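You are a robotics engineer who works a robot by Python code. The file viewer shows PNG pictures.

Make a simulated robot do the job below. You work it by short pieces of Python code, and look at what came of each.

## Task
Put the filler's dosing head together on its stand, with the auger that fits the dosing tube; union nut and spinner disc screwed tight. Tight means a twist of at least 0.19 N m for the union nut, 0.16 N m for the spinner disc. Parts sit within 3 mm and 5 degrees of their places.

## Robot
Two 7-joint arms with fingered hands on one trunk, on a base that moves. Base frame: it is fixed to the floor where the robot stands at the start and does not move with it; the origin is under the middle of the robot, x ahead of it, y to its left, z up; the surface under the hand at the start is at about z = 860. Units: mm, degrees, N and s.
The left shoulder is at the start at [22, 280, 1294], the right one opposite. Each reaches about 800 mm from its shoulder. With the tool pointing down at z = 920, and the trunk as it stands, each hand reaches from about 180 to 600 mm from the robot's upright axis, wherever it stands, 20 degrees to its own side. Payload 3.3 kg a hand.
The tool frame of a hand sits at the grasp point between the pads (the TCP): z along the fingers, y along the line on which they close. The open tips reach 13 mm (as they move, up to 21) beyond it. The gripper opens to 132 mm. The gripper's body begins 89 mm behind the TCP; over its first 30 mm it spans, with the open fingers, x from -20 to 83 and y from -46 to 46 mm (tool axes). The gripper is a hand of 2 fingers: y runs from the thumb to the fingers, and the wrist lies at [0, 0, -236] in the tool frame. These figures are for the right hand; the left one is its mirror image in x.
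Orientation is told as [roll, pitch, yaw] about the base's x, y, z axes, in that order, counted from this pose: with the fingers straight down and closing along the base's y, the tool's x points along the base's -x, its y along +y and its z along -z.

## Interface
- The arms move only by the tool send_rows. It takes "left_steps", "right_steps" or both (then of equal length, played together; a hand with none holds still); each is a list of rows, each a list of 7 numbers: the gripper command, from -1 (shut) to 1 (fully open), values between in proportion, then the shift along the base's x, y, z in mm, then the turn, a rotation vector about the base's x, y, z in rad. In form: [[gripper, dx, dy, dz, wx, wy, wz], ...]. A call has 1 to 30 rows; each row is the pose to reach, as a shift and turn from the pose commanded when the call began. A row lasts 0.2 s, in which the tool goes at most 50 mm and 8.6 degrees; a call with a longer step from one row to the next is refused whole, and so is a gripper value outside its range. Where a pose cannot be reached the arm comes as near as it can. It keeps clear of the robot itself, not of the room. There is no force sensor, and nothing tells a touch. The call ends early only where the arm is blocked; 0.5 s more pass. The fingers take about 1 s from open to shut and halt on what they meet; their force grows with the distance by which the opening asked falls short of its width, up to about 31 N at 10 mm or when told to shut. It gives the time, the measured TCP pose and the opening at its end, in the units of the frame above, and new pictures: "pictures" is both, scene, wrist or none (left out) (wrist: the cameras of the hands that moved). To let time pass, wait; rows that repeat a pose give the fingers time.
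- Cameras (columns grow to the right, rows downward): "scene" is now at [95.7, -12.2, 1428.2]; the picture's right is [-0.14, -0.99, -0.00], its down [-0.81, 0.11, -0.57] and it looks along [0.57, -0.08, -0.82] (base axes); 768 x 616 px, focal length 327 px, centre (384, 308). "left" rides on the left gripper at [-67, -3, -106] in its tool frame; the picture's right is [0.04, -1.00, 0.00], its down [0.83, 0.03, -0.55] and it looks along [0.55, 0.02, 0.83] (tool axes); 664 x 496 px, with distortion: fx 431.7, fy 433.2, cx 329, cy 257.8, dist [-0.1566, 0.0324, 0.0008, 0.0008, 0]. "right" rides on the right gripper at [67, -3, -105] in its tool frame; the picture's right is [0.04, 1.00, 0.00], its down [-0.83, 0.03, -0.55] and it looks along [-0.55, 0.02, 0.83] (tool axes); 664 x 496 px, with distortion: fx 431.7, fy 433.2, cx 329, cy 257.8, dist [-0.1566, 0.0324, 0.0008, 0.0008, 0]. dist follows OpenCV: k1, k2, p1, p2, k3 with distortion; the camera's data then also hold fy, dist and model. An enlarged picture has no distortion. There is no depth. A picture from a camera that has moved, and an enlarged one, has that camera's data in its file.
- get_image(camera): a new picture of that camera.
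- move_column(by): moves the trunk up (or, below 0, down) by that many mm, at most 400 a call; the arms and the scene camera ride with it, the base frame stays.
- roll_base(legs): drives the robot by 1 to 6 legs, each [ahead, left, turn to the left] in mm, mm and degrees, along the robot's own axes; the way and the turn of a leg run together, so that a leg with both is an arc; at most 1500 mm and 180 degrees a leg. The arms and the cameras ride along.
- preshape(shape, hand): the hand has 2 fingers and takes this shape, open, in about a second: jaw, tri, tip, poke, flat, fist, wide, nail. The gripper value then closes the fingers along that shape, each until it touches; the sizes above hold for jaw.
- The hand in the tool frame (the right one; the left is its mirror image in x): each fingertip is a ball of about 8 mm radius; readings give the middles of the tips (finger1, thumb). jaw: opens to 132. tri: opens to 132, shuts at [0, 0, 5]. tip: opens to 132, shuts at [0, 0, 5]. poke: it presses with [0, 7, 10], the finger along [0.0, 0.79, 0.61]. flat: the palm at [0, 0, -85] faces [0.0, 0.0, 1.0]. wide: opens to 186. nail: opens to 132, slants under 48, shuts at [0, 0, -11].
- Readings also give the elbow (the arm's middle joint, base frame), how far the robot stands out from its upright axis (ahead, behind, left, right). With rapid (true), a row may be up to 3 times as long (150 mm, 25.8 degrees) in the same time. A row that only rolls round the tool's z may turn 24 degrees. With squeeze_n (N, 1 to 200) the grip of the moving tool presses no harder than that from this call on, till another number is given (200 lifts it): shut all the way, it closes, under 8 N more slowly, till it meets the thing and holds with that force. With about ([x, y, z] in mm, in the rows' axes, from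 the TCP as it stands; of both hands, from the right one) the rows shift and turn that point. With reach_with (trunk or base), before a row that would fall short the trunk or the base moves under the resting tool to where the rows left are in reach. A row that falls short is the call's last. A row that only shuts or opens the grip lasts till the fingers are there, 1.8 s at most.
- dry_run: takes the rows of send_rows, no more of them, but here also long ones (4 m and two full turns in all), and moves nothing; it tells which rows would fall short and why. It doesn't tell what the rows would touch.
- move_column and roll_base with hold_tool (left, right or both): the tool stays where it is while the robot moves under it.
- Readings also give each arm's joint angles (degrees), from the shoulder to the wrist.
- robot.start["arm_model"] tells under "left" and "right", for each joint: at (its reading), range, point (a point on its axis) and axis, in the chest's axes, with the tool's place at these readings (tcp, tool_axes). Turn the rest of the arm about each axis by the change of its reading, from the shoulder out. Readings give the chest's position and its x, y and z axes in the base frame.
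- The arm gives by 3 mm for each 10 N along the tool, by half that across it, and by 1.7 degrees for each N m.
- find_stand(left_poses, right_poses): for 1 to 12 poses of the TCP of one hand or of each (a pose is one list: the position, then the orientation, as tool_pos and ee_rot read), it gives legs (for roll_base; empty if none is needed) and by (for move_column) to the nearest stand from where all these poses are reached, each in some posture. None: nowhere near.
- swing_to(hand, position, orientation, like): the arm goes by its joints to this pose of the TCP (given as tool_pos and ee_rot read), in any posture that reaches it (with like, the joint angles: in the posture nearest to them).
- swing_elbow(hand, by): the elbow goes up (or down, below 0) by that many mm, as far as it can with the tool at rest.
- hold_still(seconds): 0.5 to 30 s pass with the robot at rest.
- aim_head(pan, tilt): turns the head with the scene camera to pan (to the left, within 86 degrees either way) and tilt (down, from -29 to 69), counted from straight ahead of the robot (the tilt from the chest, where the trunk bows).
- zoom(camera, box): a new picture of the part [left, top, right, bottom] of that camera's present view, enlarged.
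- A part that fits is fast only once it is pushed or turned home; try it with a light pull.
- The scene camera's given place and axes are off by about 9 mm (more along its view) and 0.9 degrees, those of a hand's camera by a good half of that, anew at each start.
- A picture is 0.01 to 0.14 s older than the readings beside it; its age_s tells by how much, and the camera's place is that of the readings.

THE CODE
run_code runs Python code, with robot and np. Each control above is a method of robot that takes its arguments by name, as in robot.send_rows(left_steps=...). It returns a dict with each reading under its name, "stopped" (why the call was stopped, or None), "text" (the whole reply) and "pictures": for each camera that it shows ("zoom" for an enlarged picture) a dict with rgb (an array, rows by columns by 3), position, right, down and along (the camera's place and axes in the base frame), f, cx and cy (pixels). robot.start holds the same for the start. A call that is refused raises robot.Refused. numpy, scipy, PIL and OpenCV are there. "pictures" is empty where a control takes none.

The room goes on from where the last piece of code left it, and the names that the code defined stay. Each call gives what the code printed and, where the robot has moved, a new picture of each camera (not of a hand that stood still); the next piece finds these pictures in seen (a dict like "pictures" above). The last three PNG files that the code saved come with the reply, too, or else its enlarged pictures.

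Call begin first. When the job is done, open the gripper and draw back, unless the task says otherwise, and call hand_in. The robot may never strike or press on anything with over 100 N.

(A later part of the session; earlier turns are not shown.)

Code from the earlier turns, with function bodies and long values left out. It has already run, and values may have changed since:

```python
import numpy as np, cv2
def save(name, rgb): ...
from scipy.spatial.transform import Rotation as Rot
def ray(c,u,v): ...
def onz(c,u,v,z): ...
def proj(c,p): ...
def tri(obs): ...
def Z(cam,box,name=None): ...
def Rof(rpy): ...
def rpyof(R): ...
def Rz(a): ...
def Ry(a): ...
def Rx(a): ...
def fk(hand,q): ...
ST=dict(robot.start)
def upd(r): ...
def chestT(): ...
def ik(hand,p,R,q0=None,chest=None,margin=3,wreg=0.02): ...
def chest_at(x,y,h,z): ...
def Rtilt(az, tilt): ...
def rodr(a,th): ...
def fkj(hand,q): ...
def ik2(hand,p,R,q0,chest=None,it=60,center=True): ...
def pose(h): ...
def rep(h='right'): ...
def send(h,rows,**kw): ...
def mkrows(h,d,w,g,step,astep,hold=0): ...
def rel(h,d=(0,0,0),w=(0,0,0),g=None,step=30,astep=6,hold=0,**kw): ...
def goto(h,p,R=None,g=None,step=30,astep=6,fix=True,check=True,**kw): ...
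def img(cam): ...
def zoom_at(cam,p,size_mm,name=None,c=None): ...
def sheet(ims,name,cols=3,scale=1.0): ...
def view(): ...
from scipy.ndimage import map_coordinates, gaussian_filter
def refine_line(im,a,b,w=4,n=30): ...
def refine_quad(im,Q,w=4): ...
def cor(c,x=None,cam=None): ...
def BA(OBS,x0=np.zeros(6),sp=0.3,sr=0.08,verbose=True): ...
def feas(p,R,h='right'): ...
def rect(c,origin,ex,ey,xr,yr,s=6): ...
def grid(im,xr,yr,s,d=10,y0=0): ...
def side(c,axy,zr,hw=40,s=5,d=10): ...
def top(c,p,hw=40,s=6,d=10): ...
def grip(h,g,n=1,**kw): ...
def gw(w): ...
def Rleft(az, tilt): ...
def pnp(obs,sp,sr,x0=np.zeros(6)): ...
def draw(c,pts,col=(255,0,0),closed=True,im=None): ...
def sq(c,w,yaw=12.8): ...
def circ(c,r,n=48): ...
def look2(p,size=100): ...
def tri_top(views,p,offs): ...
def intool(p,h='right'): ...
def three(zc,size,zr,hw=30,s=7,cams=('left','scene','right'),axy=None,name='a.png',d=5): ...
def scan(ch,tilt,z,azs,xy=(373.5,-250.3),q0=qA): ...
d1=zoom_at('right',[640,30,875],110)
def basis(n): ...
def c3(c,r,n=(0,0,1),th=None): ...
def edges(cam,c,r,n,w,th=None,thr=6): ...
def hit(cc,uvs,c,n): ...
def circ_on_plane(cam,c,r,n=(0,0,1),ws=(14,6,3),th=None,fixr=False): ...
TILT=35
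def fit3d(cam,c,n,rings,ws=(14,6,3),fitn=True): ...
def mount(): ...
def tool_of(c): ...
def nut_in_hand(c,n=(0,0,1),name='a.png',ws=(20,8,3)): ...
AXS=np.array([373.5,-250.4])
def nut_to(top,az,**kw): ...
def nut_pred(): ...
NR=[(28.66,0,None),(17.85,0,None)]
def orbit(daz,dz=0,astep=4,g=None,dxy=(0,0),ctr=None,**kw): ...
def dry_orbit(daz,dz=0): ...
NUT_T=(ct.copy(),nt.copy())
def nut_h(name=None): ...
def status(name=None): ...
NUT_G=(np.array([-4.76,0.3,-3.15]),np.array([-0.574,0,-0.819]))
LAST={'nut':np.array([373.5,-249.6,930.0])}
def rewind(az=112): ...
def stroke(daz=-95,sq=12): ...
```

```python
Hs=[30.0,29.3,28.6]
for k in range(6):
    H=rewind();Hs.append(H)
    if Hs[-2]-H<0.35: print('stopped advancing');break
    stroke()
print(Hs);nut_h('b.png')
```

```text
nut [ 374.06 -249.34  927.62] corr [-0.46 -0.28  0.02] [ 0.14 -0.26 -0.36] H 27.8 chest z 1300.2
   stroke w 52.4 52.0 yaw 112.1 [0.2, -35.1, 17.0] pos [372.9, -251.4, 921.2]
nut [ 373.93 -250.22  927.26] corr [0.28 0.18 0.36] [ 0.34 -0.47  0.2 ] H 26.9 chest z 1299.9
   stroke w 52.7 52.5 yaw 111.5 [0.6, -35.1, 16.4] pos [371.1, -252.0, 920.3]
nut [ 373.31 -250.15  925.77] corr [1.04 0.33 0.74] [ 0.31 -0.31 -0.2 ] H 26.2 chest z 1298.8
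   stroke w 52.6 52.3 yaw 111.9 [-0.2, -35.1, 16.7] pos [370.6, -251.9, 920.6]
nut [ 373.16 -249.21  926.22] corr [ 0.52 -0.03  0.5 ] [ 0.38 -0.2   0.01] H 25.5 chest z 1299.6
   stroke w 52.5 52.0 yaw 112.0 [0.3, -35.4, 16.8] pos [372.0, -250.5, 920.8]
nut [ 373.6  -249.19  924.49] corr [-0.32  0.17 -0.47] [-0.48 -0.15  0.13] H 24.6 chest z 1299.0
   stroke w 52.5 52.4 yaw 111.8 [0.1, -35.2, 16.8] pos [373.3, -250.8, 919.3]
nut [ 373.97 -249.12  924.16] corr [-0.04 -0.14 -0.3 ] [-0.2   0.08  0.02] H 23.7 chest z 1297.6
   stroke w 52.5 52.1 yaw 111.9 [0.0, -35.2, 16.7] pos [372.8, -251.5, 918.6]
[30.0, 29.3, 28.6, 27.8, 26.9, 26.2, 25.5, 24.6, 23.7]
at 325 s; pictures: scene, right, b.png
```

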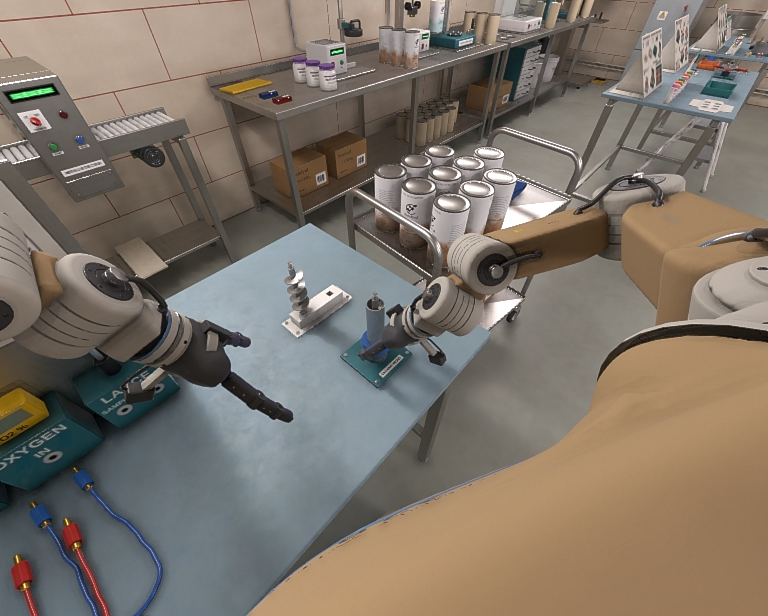

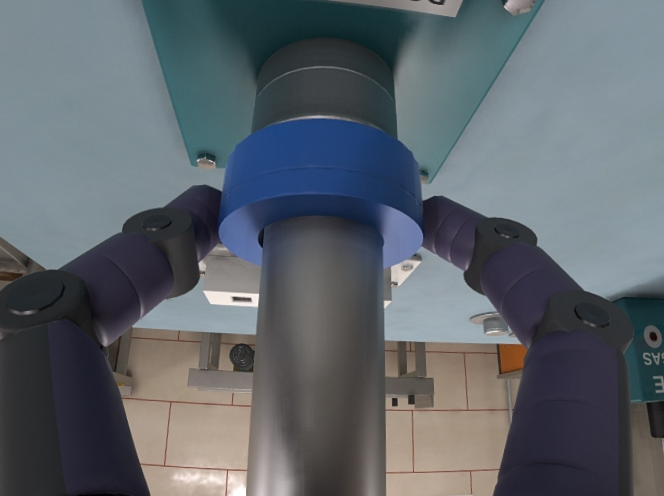

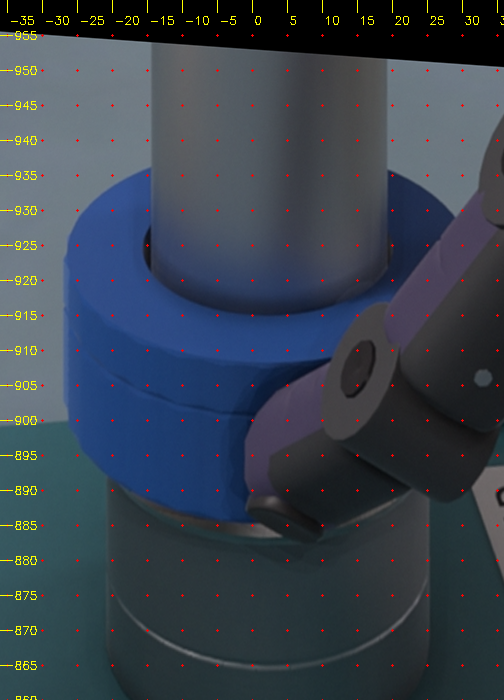

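```python
H=rewind();Hs.append(H)
grip('right',-1,2,squeeze_n=12)
def unwrap(z,c,r,zr,ar,s=8,sa=6):
    cc=cor(z);A=np.radians(np.arange(ar[0],ar[1],1/sa));Zs=np.arange(zr[1],zr[0],-1/s)
    Pp=np.stack([c[0]+r*np.cos(A)[None,:]+0*Zs[:,None],c[1]+r*np.sin(A)[None,:]+0*Zs[:,None],c[2]+Zs[:,None]+0*A[None,:]],-1)
    uv=proj(cc,Pp.reshape(-1,3)).reshape(len(Zs),len(A),2).astype(np.float32)
    return cv2.remap(np.ascontiguousarray(z['rgb']),uv[...,0],uv[...,1],cv2.INTER_CUBIC)
def flutes():
    z=zoom_at('right',LAST['nut']-[0,0,8],100)
    c,n,e=fit3d(z,LAST['nut'],[0,0,1],NR,(20,8,3),fitn=False);tp,tR=tool_of(z)
    az=np.degrees(np.arctan2(tR[1,2],tR[0,2]))
    U=unwrap(z,c,29.0,(-24,2),(az+180-55,az+180+55))
    g=U[int(10*8):int(21*8),:,2].astype(float).mean(0);g=g/gaussian_filter(g,60)-1
    a=np.arange(len(g))/6-55
    return U,g,a,az
U,g,a,az=flutes()
ks=np.arange(10,60);amp=[abs((g*np.exp(-1j*k*np.radians(a))).mean()) for k in ks];print(ks[np.argsort(amp)[::-1][:6]],np.sort(amp)[::-1][:6]*100)
Ug=U[...,2].astype(float);Ug=np.clip((Ug/gaussian_filter(Ug,25)-1)*900+128,0,255).astype(np.uint8)
sheet([U,np.dstack([Ug]*3)],'a.png',1)
```

```text
nut [ 373.28 -249.72  924.43] corr [0.86 0.91 0.36] [-0.2  -0.2  -0.16] H 23.1 chest z 1298.1
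[30 31 29 32 10 28] [0.57 0.57 0.49 0.47 0.35 0.35]
at 333 s; pictures: scene, right, a.png
```

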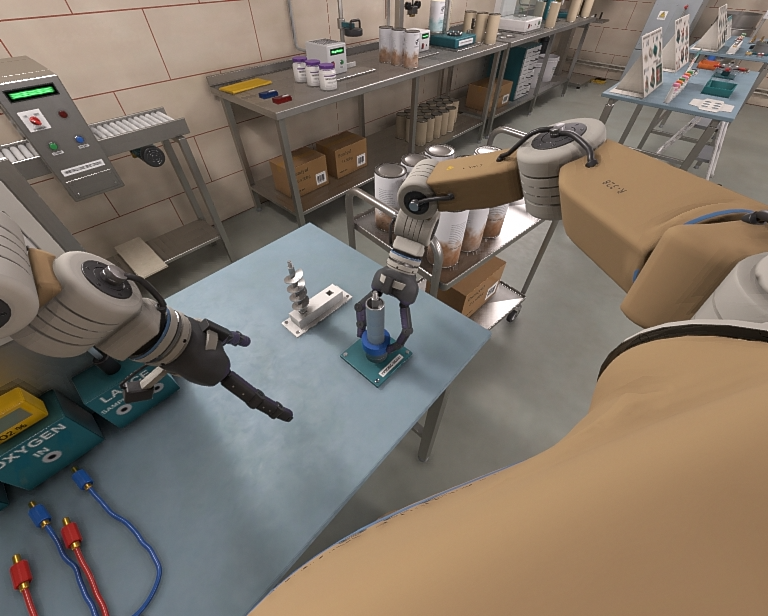

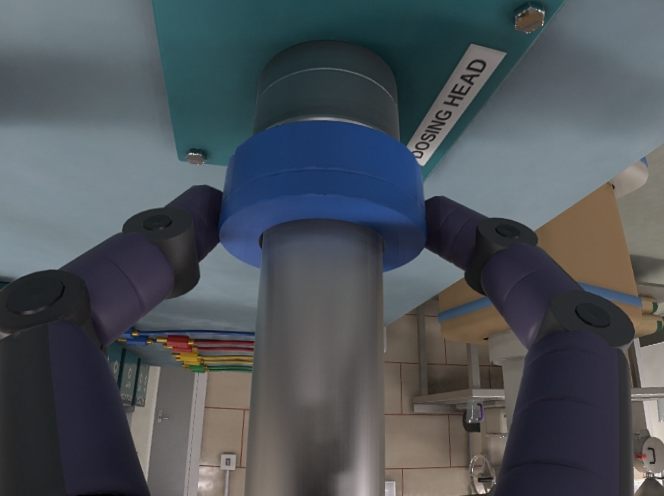

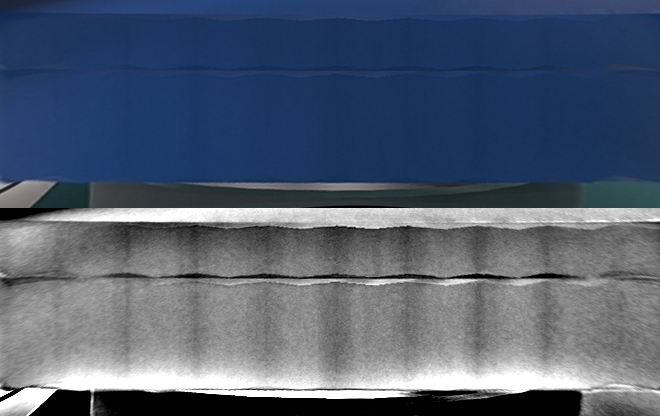

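```python
def phase():
    U,g,a,az=flutes()
    m=np.abs(a)<40;w=np.hanning(m.sum())
    z1=(g[m]*w*np.exp(-1j*30*np.radians(a[m]))).sum()/w.sum()
    B=(U[...,2].astype(float)-U[...,1])[int(20*8):];t=np.clip(B/np.median(B[:8],0),0,1).sum(0)/8;t=t-gaussian_filter(t,40)
    z2=(t[m]*w*np.exp(-1j*30*np.radians(a[m]))).sum()/w.sum()
    return -np.degrees(np.angle(z1))/30,-np.degrees(np.angle(z2))/30,abs(z2),az
def yawfk():
    p,R,_=fk('right',ST['right_joint angles']);R=chestT()[1]@R;return np.degrees(np.arctan2(-R[0,1],R[1,1]))
def yawr():
    R=pose('right')[1];return np.degrees(np.arctan2(-R[0,1],R[1,1]))
p0=phase();y0=yawr();f0=yawfk();print(np.round(p0,2));tot=0;slip=0;prev=p0[1]
for k in range(18):
    orbit(-5,-0.04,astep=2.5,ctr=NUT_G[0]);tot-=5
    p=phase();d=(p[1]-prev+4)%12-4;slip+=d;prev=p[1]
    print(tot,np.round(p,2),'slip',round(slip,1),'lag',round(yawr()-y0-tot,2),round(yawfk()-f0-tot,2),'w',ST['right_gripper_width'])
    if slip>12: break
```

```text
[ -4.92   1.28   0.01 111.87]
-5 [ -4.43   2.77   0.   106.49] slip 1.5 lag -0.14 -0.36 w 51.9
-10 [ -4.59  -0.42   0.   101.53] slip -1.7 lag -0.04 -0.36 w 51.9
-15 [-4.64 -5.18  0.   96.76] slip 5.5 lag -0.14 -0.21 w 51.9
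-20 [-4.6   1.87  0.   91.73] slip 12.6 lag -0.09 -0.25 w 51.9
at 336 s; pictures: scene, right, 647_zoom.png, 650_zoom.png, 653_zoom.png
```

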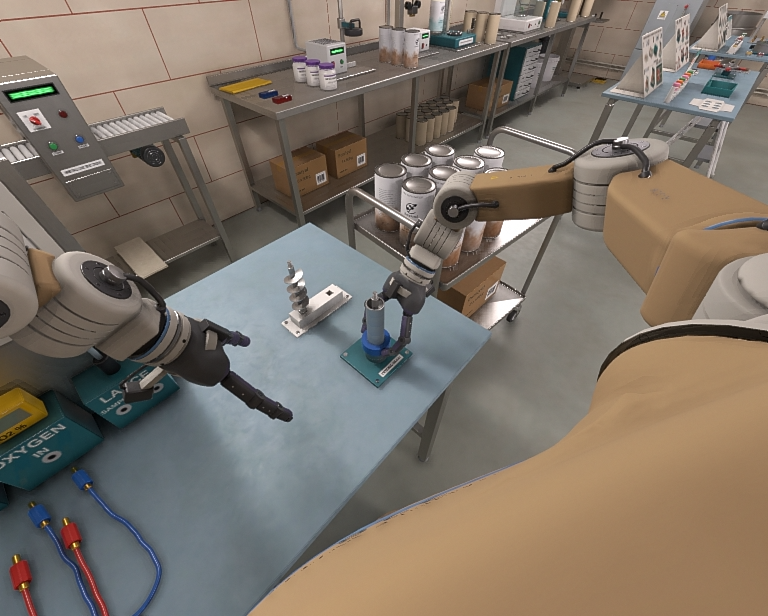

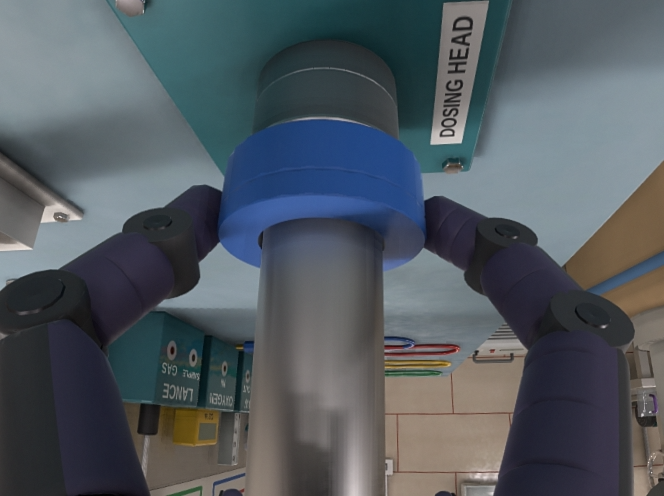

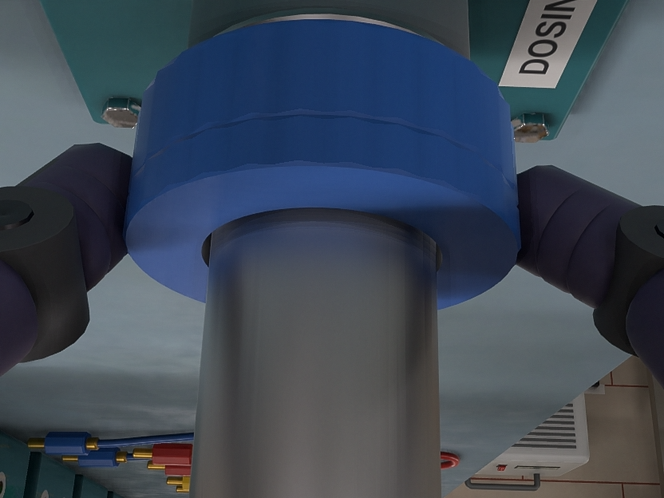

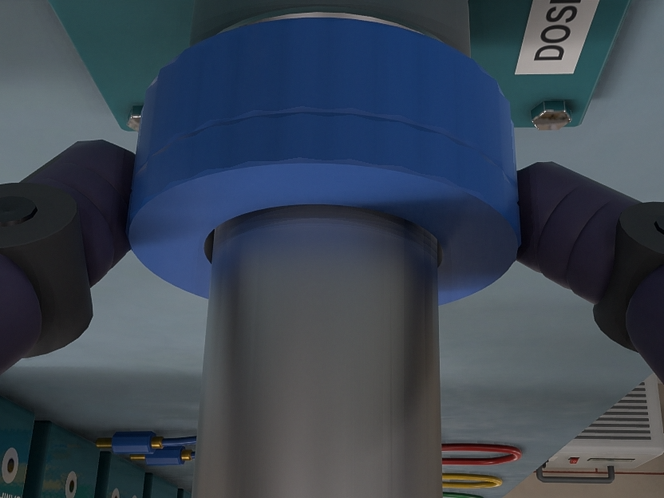

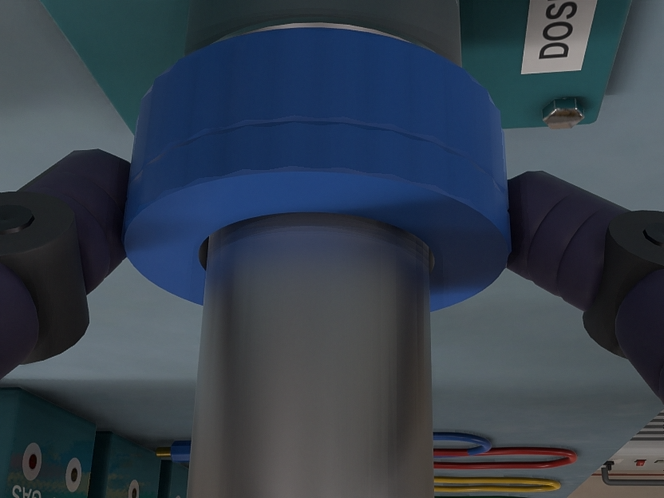

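```python
prev=-4.6;slip=0
for k in range(15):
    orbit(-5,-0.04,astep=2.5,ctr=NUT_G[0]);tot-=5
    p=phase();d=(p[0]-prev+4)%12-4;slip+=d;prev=p[0]
    print(tot,round(p[0],2),'slip',round(slip,1),'lag',round(yawr()-y0-tot,2),round(yawfk()-f0-tot,2),'w',ST['right_gripper_width'])
    if slip>12: break
nut_h('b.png')
```

```text
-25 -3.97 slip 0.6 lag -0.01 -0.32 w 52.2
-30 -4.06 slip 0.5 lag -0.1 -0.31 w 52.2
-35 -4.27 slip 0.3 lag -0.1 -0.13 w 52.2
-40 -4.17 slip 0.4 lag 0.16 -0.1 w 52.2
-45 -3.98 slip 0.6 lag 0.21 -0.05 w 52.2
-50 -3.81 slip 0.8 lag 0.06 -0.25 w 52.2
-55 -4.18 slip 0.4 lag -0.14 -0.29 w 52.2
-60 -4.18 slip 0.4 lag -0.03 -0.17 w 52.2
-65 -4.47 slip 0.1 lag -0.03 -0.2 w 52.5
-70 -4.15 slip 0.5 lag -0.14 -0.31 w 52.5
-75 -4.21 slip 0.4 lag -0.13 -0.27 w 52.5
-80 -4.51 slip 0.1 lag -0.33 -0.55 w 51.9
-85 -4.2 slip 0.4 lag -0.07 -0.28 w 51.9
-90 -4.27 slip 0.3 lag -0.12 -0.42 w 51.9
-95 -3.95 slip 0.6 lag -0.13 -0.44 w 51.9
at 347 s; pictures: scene, right, b.png
```

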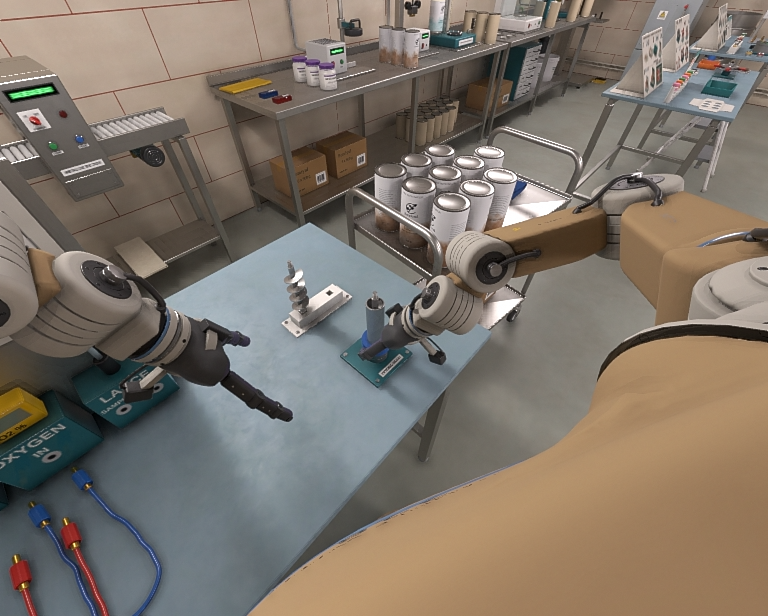

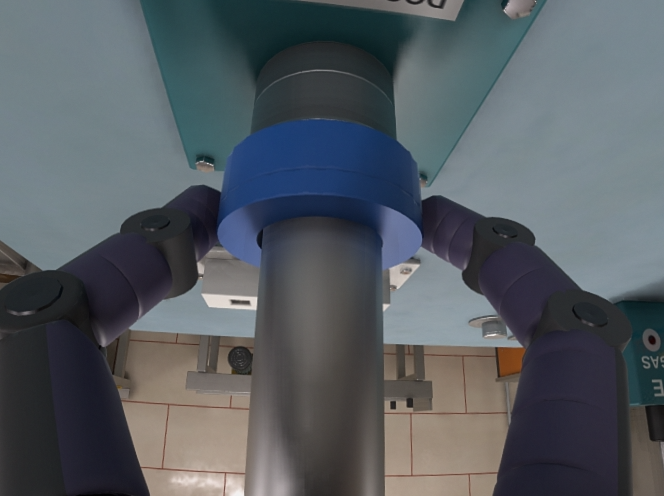

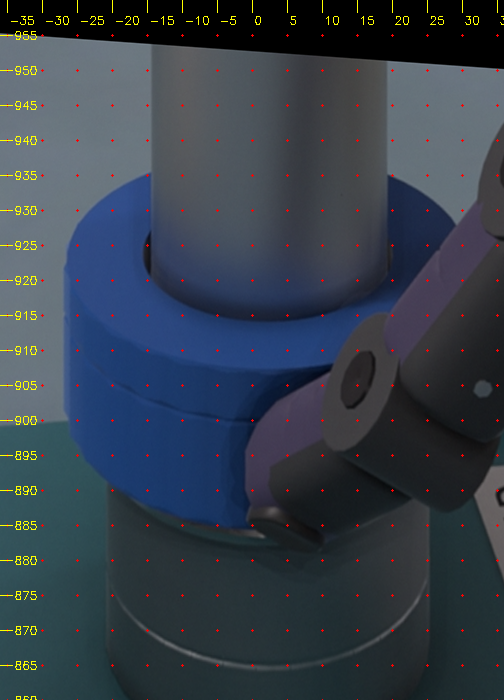

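```python
LAST['nut'][2]=923.0
def mstroke(sq=12,n=19,maxslip=12):
    global y0,f0,tot,prev,slip
    grip('right',-1,2,squeeze_n=sq)
    prev=phase()[0];y0=yawr();f0=yawfk();tot=0;slip=0
    for k in range(n):
        orbit(-5,-0.04,astep=2.5,ctr=NUT_G[0]);tot-=5
        p=phase();d=(p[0]-prev+4)%12-4;slip+=d;prev=p[0]
        print(tot,round(p[0],2),'slip',round(slip,1),'lag',round(yawr()-y0-tot,2),round(yawfk()-f0-tot,2),'w',ST['right_gripper_width'])
        if slip>maxslip: break
H=rewind();Hs.append(H)
mstroke();nut_h('b.png')
```

```text
nut [ 373.61 -249.15  922.8 ] corr [ 0.2  -0.29 -0.52] [0.1  0.46 0.23] H 22.2 chest z 1299.0
-5 -2.44 slip 0.5 lag -0.0 0.11 w 51.7
-10 -2.94 slip -0.0 lag 0.01 -0.12 w 51.4
-15 -2.67 slip 0.3 lag 0.01 0.1 w 51.4
-20 -2.06 slip 0.9 lag 0.06 0.17 w 51.6
-25 -1.58 slip 1.3 lag 0.21 0.25 w 51.6
-30 -0.59 slip 2.3 lag 0.21 0.16 w 51.2
-35 0.11 slip 3.0 lag 0.56 0.49 w 51.1
-40 0.75 slip 3.7 lag 0.51 0.49 w 51.2
-45 2.29 slip 5.2 lag 0.76 0.91 w 51.2
-50 3.39 slip 6.3 lag 0.4 0.71 w 51.2
-55 -4.47 slip 10.5 lag 0.71 0.73 w 51.2
-60 0.36 slip 15.3 lag 0.83 0.73 w 51.0
at 363 s; pictures: scene, right, b.png
```

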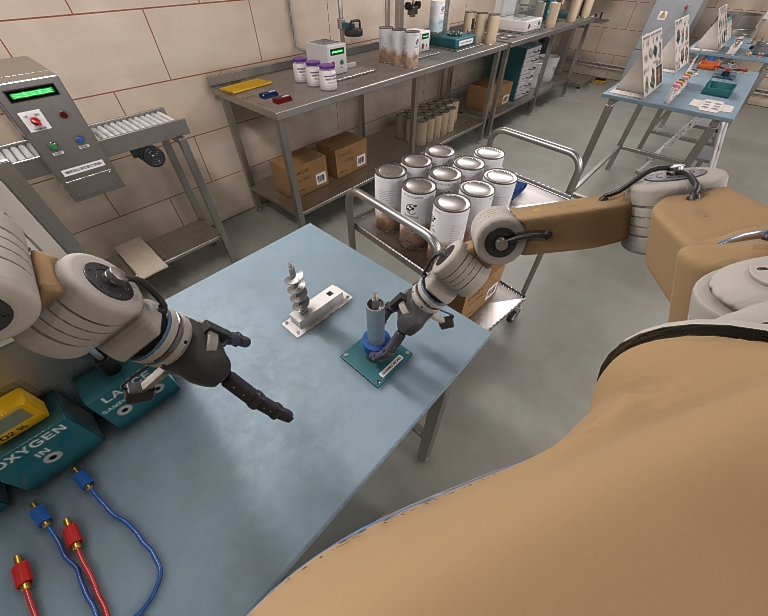

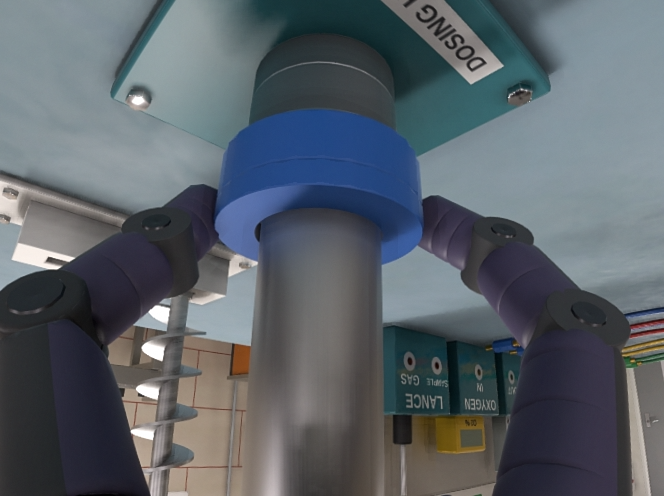

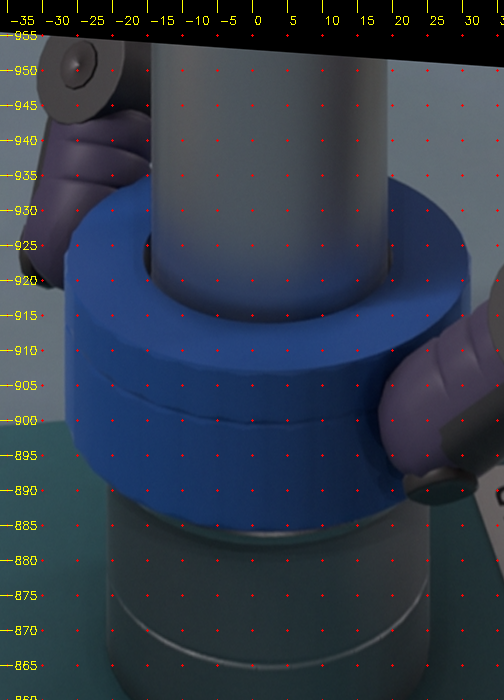

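```python
ya,fa=yawr(),yawfk();qa=np.array(ST['right_joint angles']);rep()
grip('right',gw(74),2);rep()
print('spring-back',yawr()-ya,yawfk()-fa,np.array(ST['right_joint angles'])-qa)
print(nut_h('b.png'))
```

```text
right t 362.8 pos [374.0, -250.7, 918.3] rot [-0.1, -34.7, 52.8] w 51.0 q [64.4, 63.1, -88.5, 111.9, -38.3, -11.8, -16.5] tips [[0.5, 32.9, 5.5], [-0.1, -35.0, 6.1]]
right t 364.0 pos [370.3, -250.6, 917.8] rot [-0.2, -34.5, 52.0] w 74.9 q [64.3, 63.2, -88.5, 112.1, -38.3, -12.3, -15.9] tips [[-0.3, 45.9, 5.7], [-0.2, -46.6, 4.0]]
spring-back -0.856353568463625 -0.6832301910817975 [-0.1  0.1  0.   0.2  0.  -0.5  0.6]
22.0
at 364 s; pictures: scene, right, b.png
```

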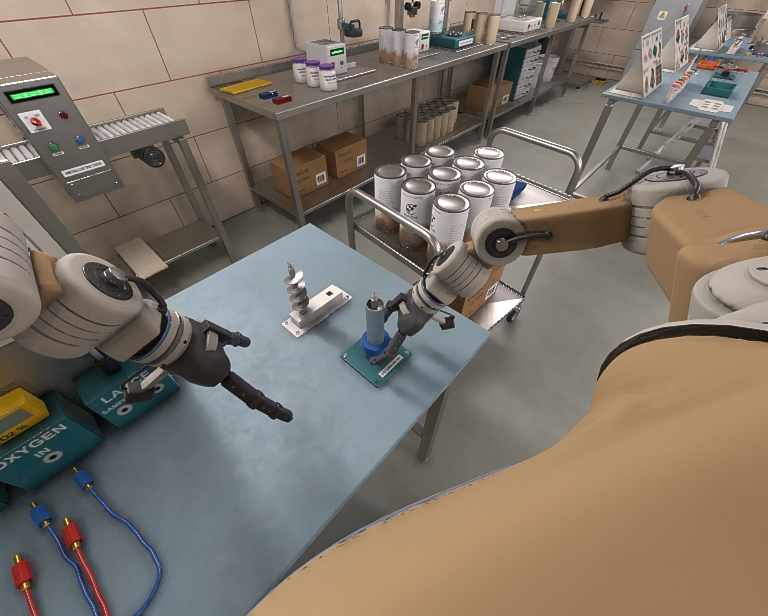

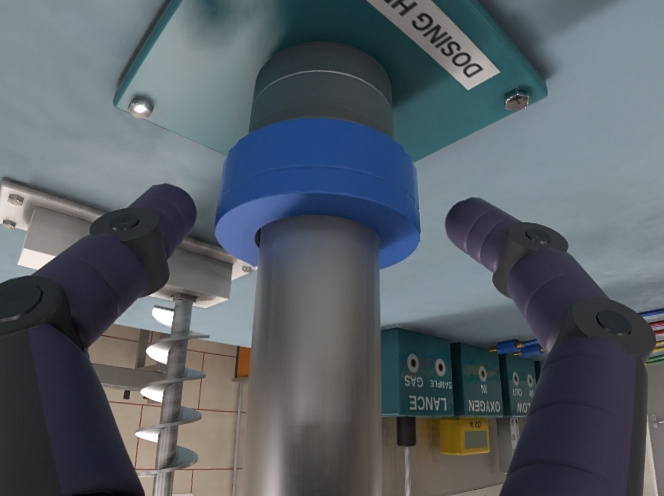

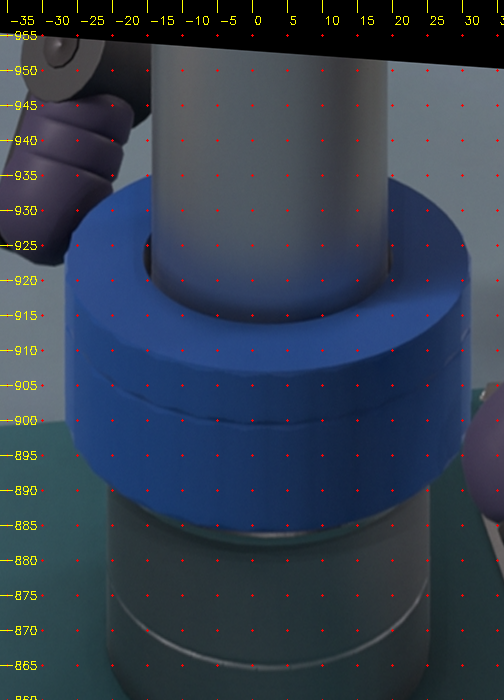

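```python
a,R=pose('right');back=-np.array([R[0,2],R[1,2],0]);back/=np.linalg.norm(back)
rel('right',back*60+[0,0,10],step=12)
goto('left',[330,60,1170],Rleft(-88,10),fix=False)
goto('left',[230,260,1180],Rof([0,0,45]),fix=False)
rel('right',[0,0,190],step=25);rep()
goto('right',[400,-250,1130],Rof([0,0,13]),fix=False);rep()
r=upd(robot.roll_base(legs=[[30,0,0],[0,0,38]]));print(r['stopped'],ST['robot x, y, heading'],ST['chest position']);rep()
upd(robot.aim_head(pan=-35,tilt=45));
for y in (0,13,-30,60,103): print(y,feas([640,30,880],Rof([0,0,y])),feas([640,30,980],Rof([0,0,y])))
```

```text
right t 372.7 pos [333.5, -298.3, 1118.7] rot [0.0, -34.5, 52.1] w 74.9 q [90.5, 78.1, -69.6, 129.6, -70.6, 11.8, 5.2] tips [[-0.3, 45.9, 5.7], [-0.2, -46.6, 4.0]]
right t 375.5 pos [402.4, -249.7, 1129.2] rot [-0.1, 0.0, 13.1] w 74.9 q [123.7, 23.9, -115.5, 86.3, -81.6, 30.4, 44.5] tips [[-0.3, 45.9, 5.7], [-0.2, -46.6, 4.0]]
None [1.4, 2.3, 37.3] [3.9, 4.1, 1297.1]
right t 378.2 pos [495.8, 66.1, 1129.6] rot [-0.2, 0.0, 51.0] w 74.9 q [123.7, 23.9, -115.5, 86.3, -81.6, 30.4, 44.5] tips [[-0.3, 45.9, 5.7], [-0.2, -46.6, 4.0]]
0 (array([  82.,   10., -147.,   21.,  -45.,   50.,   76.]), 30.2, 0, array([ 432.,  -61., 1232.])) (array([  97.,   14., -140.,   33.,  -65.,   43.,   63.]), 0.0, 7, array([ 447.,  -74., 1309.]))
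13 (array([  82.,   10., -147.,   21.,  -45.,   50.,   63.]), 30.3, 0, array([ 432.,  -61., 1232.])) (array([  97.,   14., -140.,   33.,  -65.,   43.,   50.]), 0.0, 7, array([ 447.,  -74., 1309.]))
-30 (array([  82.,   10., -147.,   21.,  -45.,   50.,  106.]), 30.1, 0, array([ 432.,  -61., 1232.])) (array([  97.,   14., -140.,   33.,  -65.,   43.,   93.]), 0.0, 7, array([ 447.,  -74., 1309.]))
60 (array([  82.,   10., -147.,   21.,  -45.,   50.,   16.]), 30.2, 0, array([ 432.,  -61., 1232.])) (array([  97.,   14., -140.,   33.,  -65.,   43.,    3.]), 0.0, 7, array([ 447.,  -74., 1309.]))
103 (array([  82.,   10., -147.,   21.,  -45.,   50.,  -27.]), 30.0, 0, array([ 432.,  -61., 1232.])) (array([  97.,   14., -140.,   33.,  -65.,   43.,  -40.]), 0.0, 7, array([ 447.,  -74., 1310.]))
at 379 s; pictures: scene, right, left
```

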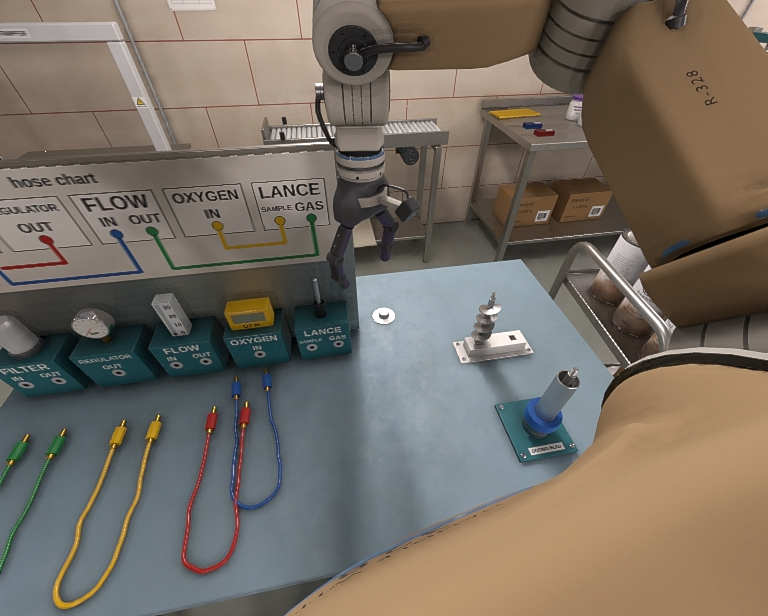

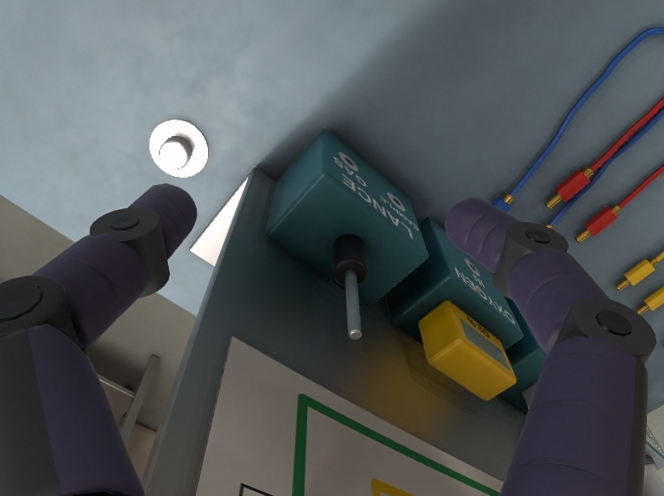

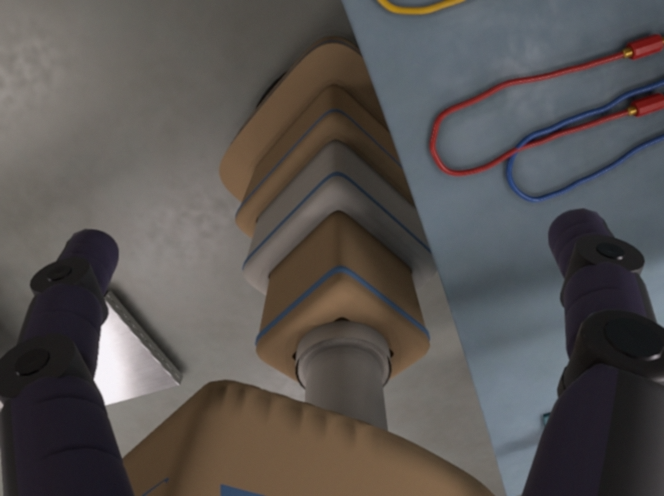

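```python
c=img('right');c['cam']='right';cc=cor(c)
DP=onz(cc,179,148,861);print('disc',DP)
for uv in [(255,168),(248,177),(190,251),(213,265),(327,129)]: print(uv,onz(cc,*uv,859))
for h in (48,54,60):
    ch=chest_at(1,2,h,1297)
    for y in (13,103):
        q,e,m,el=ik2('right',[DP[0],DP[1],877],Rof([0,0,y]),ST['right_joint angles'],ch);print(h,y,q.round(),round(e,1),round(m),el.round())
z=zoom_at('scene',[640,60,1000],520,'a.png')
```

```text
disc [644.2   43.21 861.  ]
(255, 168) [601.95 101.46 859.  ]
(248, 177) [613.26 104.29 859.  ]
(190, 251) [719.22 129.36 859.  ]
(213, 265) [712.01 157.09 859.  ]
(327, 129) [526.08 111.78 859.  ]
48 13 [  84.   35. -120.   46.  -62.   19.   52.] 0.0 22 [ 498.  -81. 1260.]
48 103 [  84.   35. -120.   46.  -62.   19.  -38.] 0.0 22 [ 498.  -81. 1260.]
54 13 [  85.   49. -117.   61.  -61.   12.   56.] 0.0 23 [ 526.  -98. 1270.]
54 103 [  86.   49. -117.   61.  -61.   12.  -33.] 0.0 23 [ 526.  -98. 1270.]
60 13 [  85.   62. -115.   72.  -62.    7.   59.] 0.0 22 [ 544. -107. 1274.]
60 103 [  85.   62. -115.   72.  -62.    7.  -31.] 0.0 22 [ 544. -107. 1274.]
at 379 s; pictures: a.png
```

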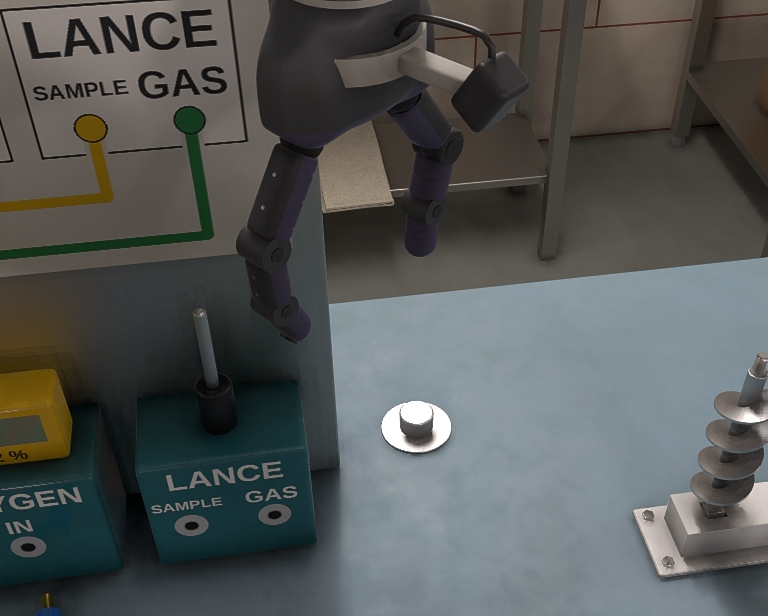

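```python
goto('right',[490,-110,1130],Rof([0,0,70]),fix=False)
r=upd(robot.roll_base(legs=[[0,0,14]]));print(r['stopped'],ST['robot x, y, heading'],ST['chest position']);rep()
upd(robot.aim_head(pan=-45,tilt=45))
Rd=Rtilt(103,15)
print(feas([644,43,877],Rd),feas([644,10,960],Rd))
grip('right',gw(56))
goto('right',[600,-10,1080],Rd,fix=False);rep()
d2=zoom_at('right',[644,43,870],110)
goto('right',[644,20,960],Rd,fix=False,step=20);rep()
d3=zoom_at('right',[644,43,870],100)
sheet([d2,d3],'a.png',2)
```

```text
None [0.1, -4.0, 51.7] [4.0, 2.0, 1297.0]
right t 382.4 pos [500.9, 10.2, 1130.3] rot [-0.1, 0.1, 84.1] w 74.9 q [147.2, 53.4, -134.0, 118.7, -80.2, 28.9, 22.7] tips [[-0.3, 45.9, 5.7], [-0.2, -46.6, 4.0]]
(array([  81.,   56., -110.,   63.,  -51.,   18.,  -39.]), 0.0, 33, array([ 522., -159., 1260.])) (array([  99.,   66., -116.,   76.,  -62.,   18.,  -39.]), 0.0, 22, array([ 520., -208., 1308.]))
right t 387.0 pos [601.9, -10.7, 1079.5] rot [0.2, -15.3, 103.1] w 56.0 q [142.3, 71.4, -138.8, 96.5, -76.0, 22.6, -28.8] tips [[0.6, 35.6, 4.7], [0.3, -37.4, 3.8]]
right t 389.4 pos [642.7, 19.2, 961.2] rot [-0.2, -14.8, 102.8] w 56.0 q [104.4, 65.4, -122.3, 79.0, -59.2, 17.9, -34.9] tips [[0.6, 35.6, 4.7], [0.3, -37.4, 3.8]]
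at 389 s; pictures: scene, right, left, a.png
```

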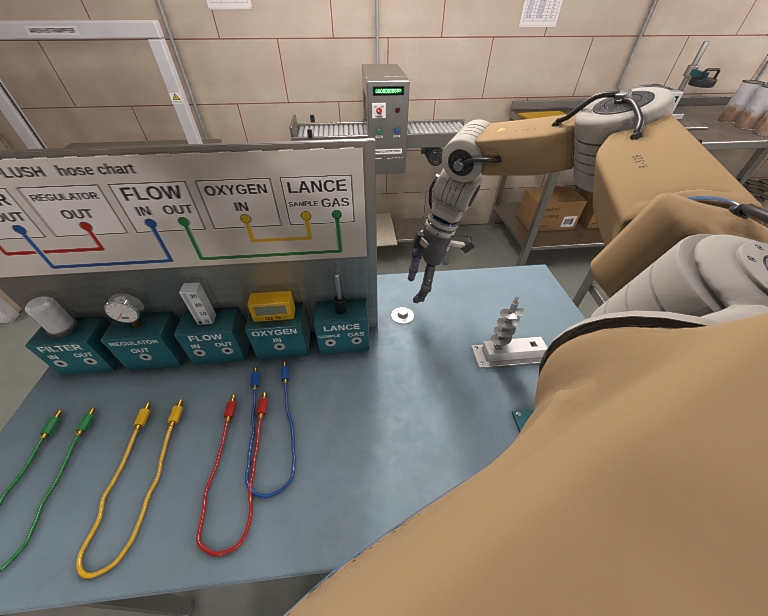

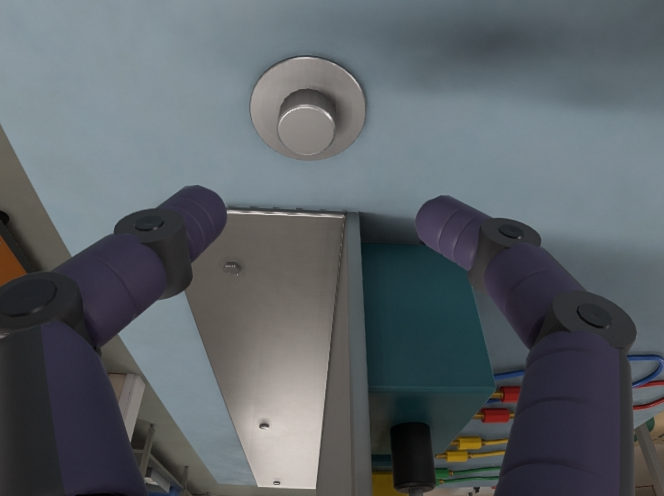

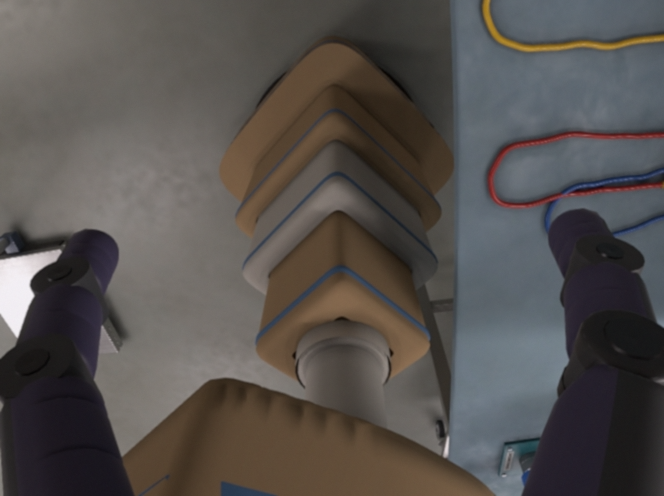

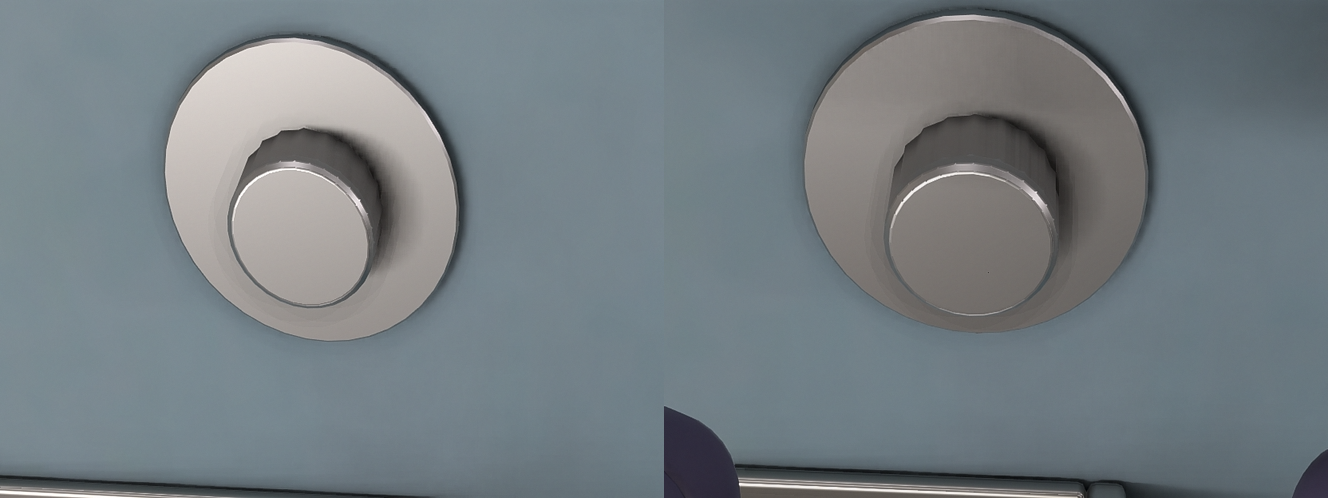

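```python
obs=[];obs2=[]
for c,uv,uv2 in zip((d1,d2,d3),[(1034-664,769-498),(301,237),(972-664,244)],[(1019-664,728-498),(311,190),(976-664,173)]):
    p0=onz(cor(c),*uv,880);cc,r,e,k=circ_on_plane(c,p0,12,ws=(6,3,2));obs.append((cor(c),*proj(cor(c),cc)[0]))
    p1=onz(cor(c),*uv2,862);c2,r2,e2,k2=circ_on_plane(c,p1,27,ws=(12,4,2));obs2.append((cor(c),*proj(cor(c),c2)[0]))
    print(cc,round(r,2),round(e,2),k,'|',c2,round(r2,2),round(e2,2),k2)
HT,res=tri(obs);print(HT,res,tri(obs2))
sheet([side(c,HT,(820,910),36,7,5)[0] for c in (d2,d3)],'a.png',2)
```

```text
[645.8   43.43 880.  ] 12.33 0.02 90 | [646.42  44.19 862.  ] 27.64 0.02 90
[647.05  43.19 880.  ] 12.37 0.05 83 | [647.01  43.79 862.  ] 27.87 0.06 74
[645.89  42.7  880.  ] 12.41 0.08 73 | [645.39  41.12 862.  ] 26.81 0.09 37
[646.35  43.62 878.94] [0.25, 0.78, 0.62] (array([646.32,  43.57, 860.88]), [0.99, 1.0, 1.93])
at 389 s; pictures: a.png
```

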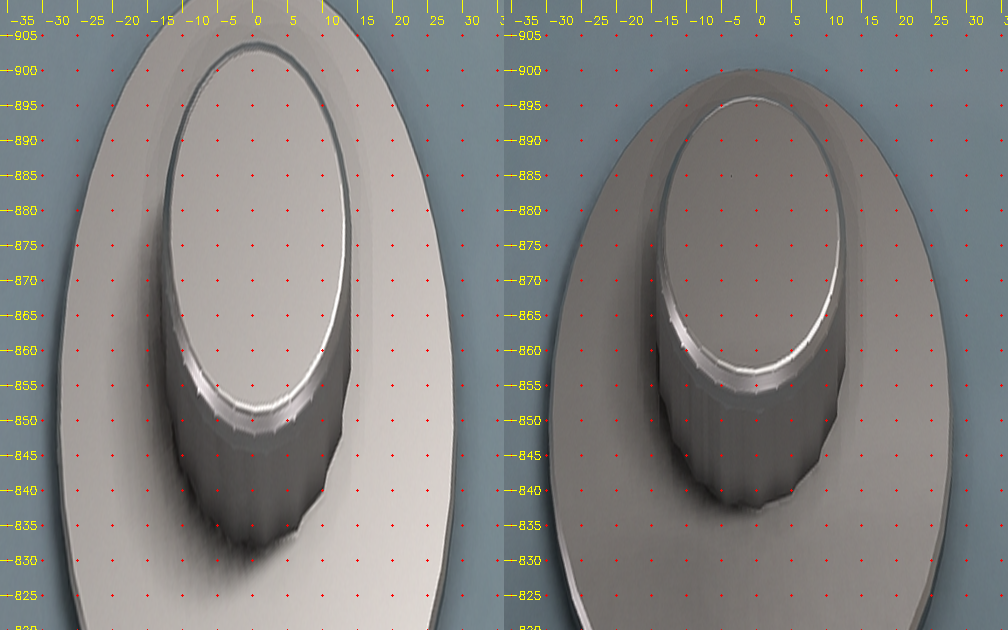

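```python
HR=[(12.42,0,None)]
def hub(c,n=(0,0,1),name='a.png',ws=(10,4,2),fitn=False,rings=None):
    z=zoom_at('right',np.array(c)-[0,0,8],85)
    c,n,e=fit3d(z,c,n,rings or HR,ws,fitn=fitn);tp,tR=tool_of(z)
    if name: save(name,draw(z,c3(c-n*17.3,27.8,n),(0,255,0),im=draw(z,c3(c,12.42,n))))
    print('hub',c,'tilt',np.degrees(n[:2]),'err',round(e,3),'in tool',tR.T@(c-tp),'vs tips mid',c-(tp+tR[:,2]*5))
    return c,n,tp,tR,z
goto('right',HT+[0,0,-6.5+22]-Rd[:,2]*5,Rd,step=12);rep()
c,n,tp,tR,z=hub(HT,ws=(16,6,2))
```

```text
right t 391.5 pos [646.0, 42.4, 899.3] rot [-0.3, -14.8, 102.9] w 56.0 q [91.9, 58.5, -121.4, 70.3, -48.7, 18.7, -33.7] tips [[0.6, 35.6, 4.7], [0.3, -37.4, 3.8]]
hub [647.21  43.42 879.66] tilt [0. 0.] err 0.045 in tool [ 4.18  0.6  19.87] vs tips mid [ -0.44  -0.32 -15.44]
at 392 s; pictures: scene, right, a.png
```

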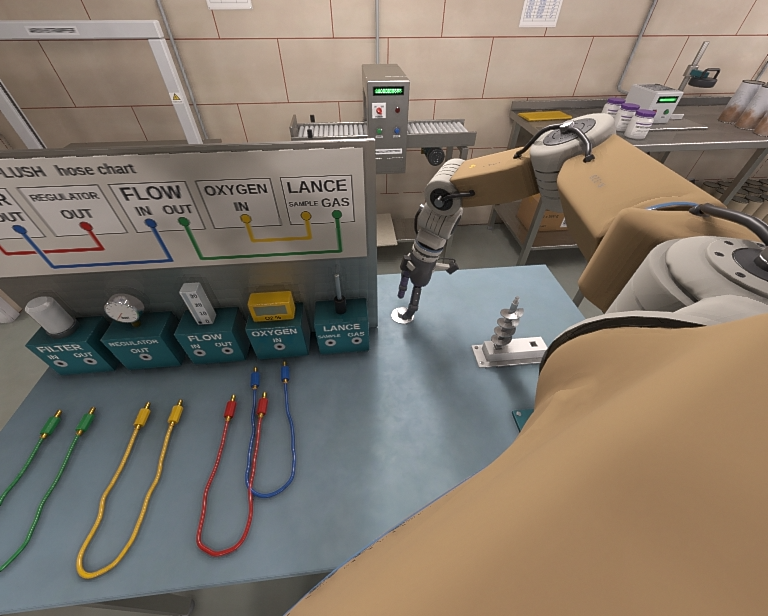

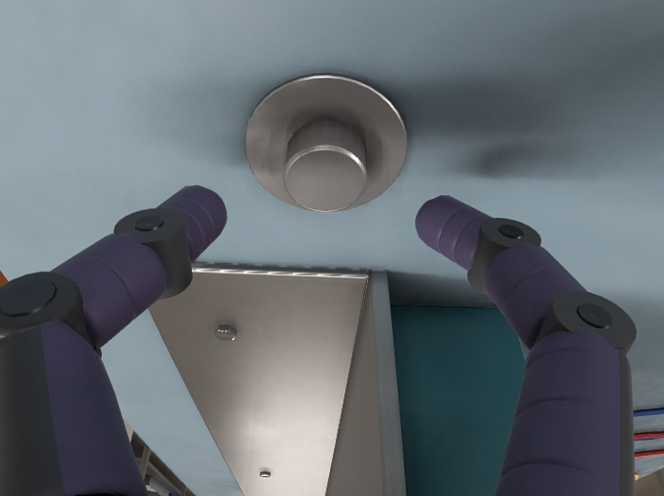

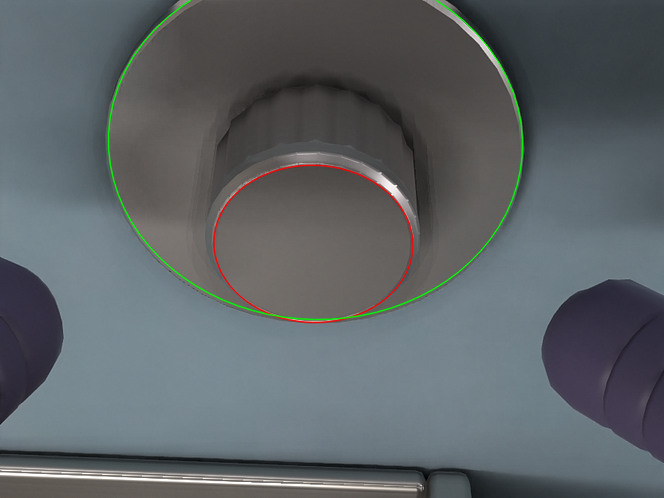

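```python
grip('right',gw(40),2)
rel('right',[-0.3,-0.3,-22],step=4);rep()
c,n,tp,tR,z=hub(c)
grip('right',-1,3,squeeze_n=7)
grip('right',-1,3,squeeze_n=16);rep()
rel('right',[0,-3,25],step=5);rep()
c,n,tp,tR,z=hub(c+[0,-3,25],name='b.png',ws=(16,6,2))
```

```text
right t 394.4 pos [645.7, 42.5, 877.6] rot [-0.3, -14.8, 102.9] w 40.7 q [87.9, 56.9, -121.2, 67.6, -45.5, 19.1, -33.9] tips [[0.2, 27.1, 4.8], [-0.4, -28.5, 4.4]]
hub [646.9   43.59 878.27] tilt [0. 0.] err 0.043 in tool [-2.11  0.09  0.82] vs tips mid [-0.33  0.92  4.58]
right t 396.9 pos [645.9, 42.2, 877.5] rot [-0.3, -14.8, 102.9] w 23.0 q [87.9, 57.0, -121.1, 67.7, -45.5, 19.0, -33.9] tips [[-0.4, 19.9, 5.4], [-0.4, -19.4, 4.8]]
right t 398.6 pos [647.0, 40.2, 901.9] rot [-0.3, -14.8, 102.9] w 23.1 q [92.2, 59.4, -120.8, 71.1, -49.6, 18.3, -34.3] tips [[-0.4, 19.9, 5.4], [0.2, -18.1, 4.5]]
hub [646.4   40.8  902.99] tilt [0. 0.] err 0.05 in tool [-1.64  0.77 -0.47] vs tips mid [-0.83 -0.    5.7 ]
at 399 s; pictures: scene, right, a.png, b.png
```

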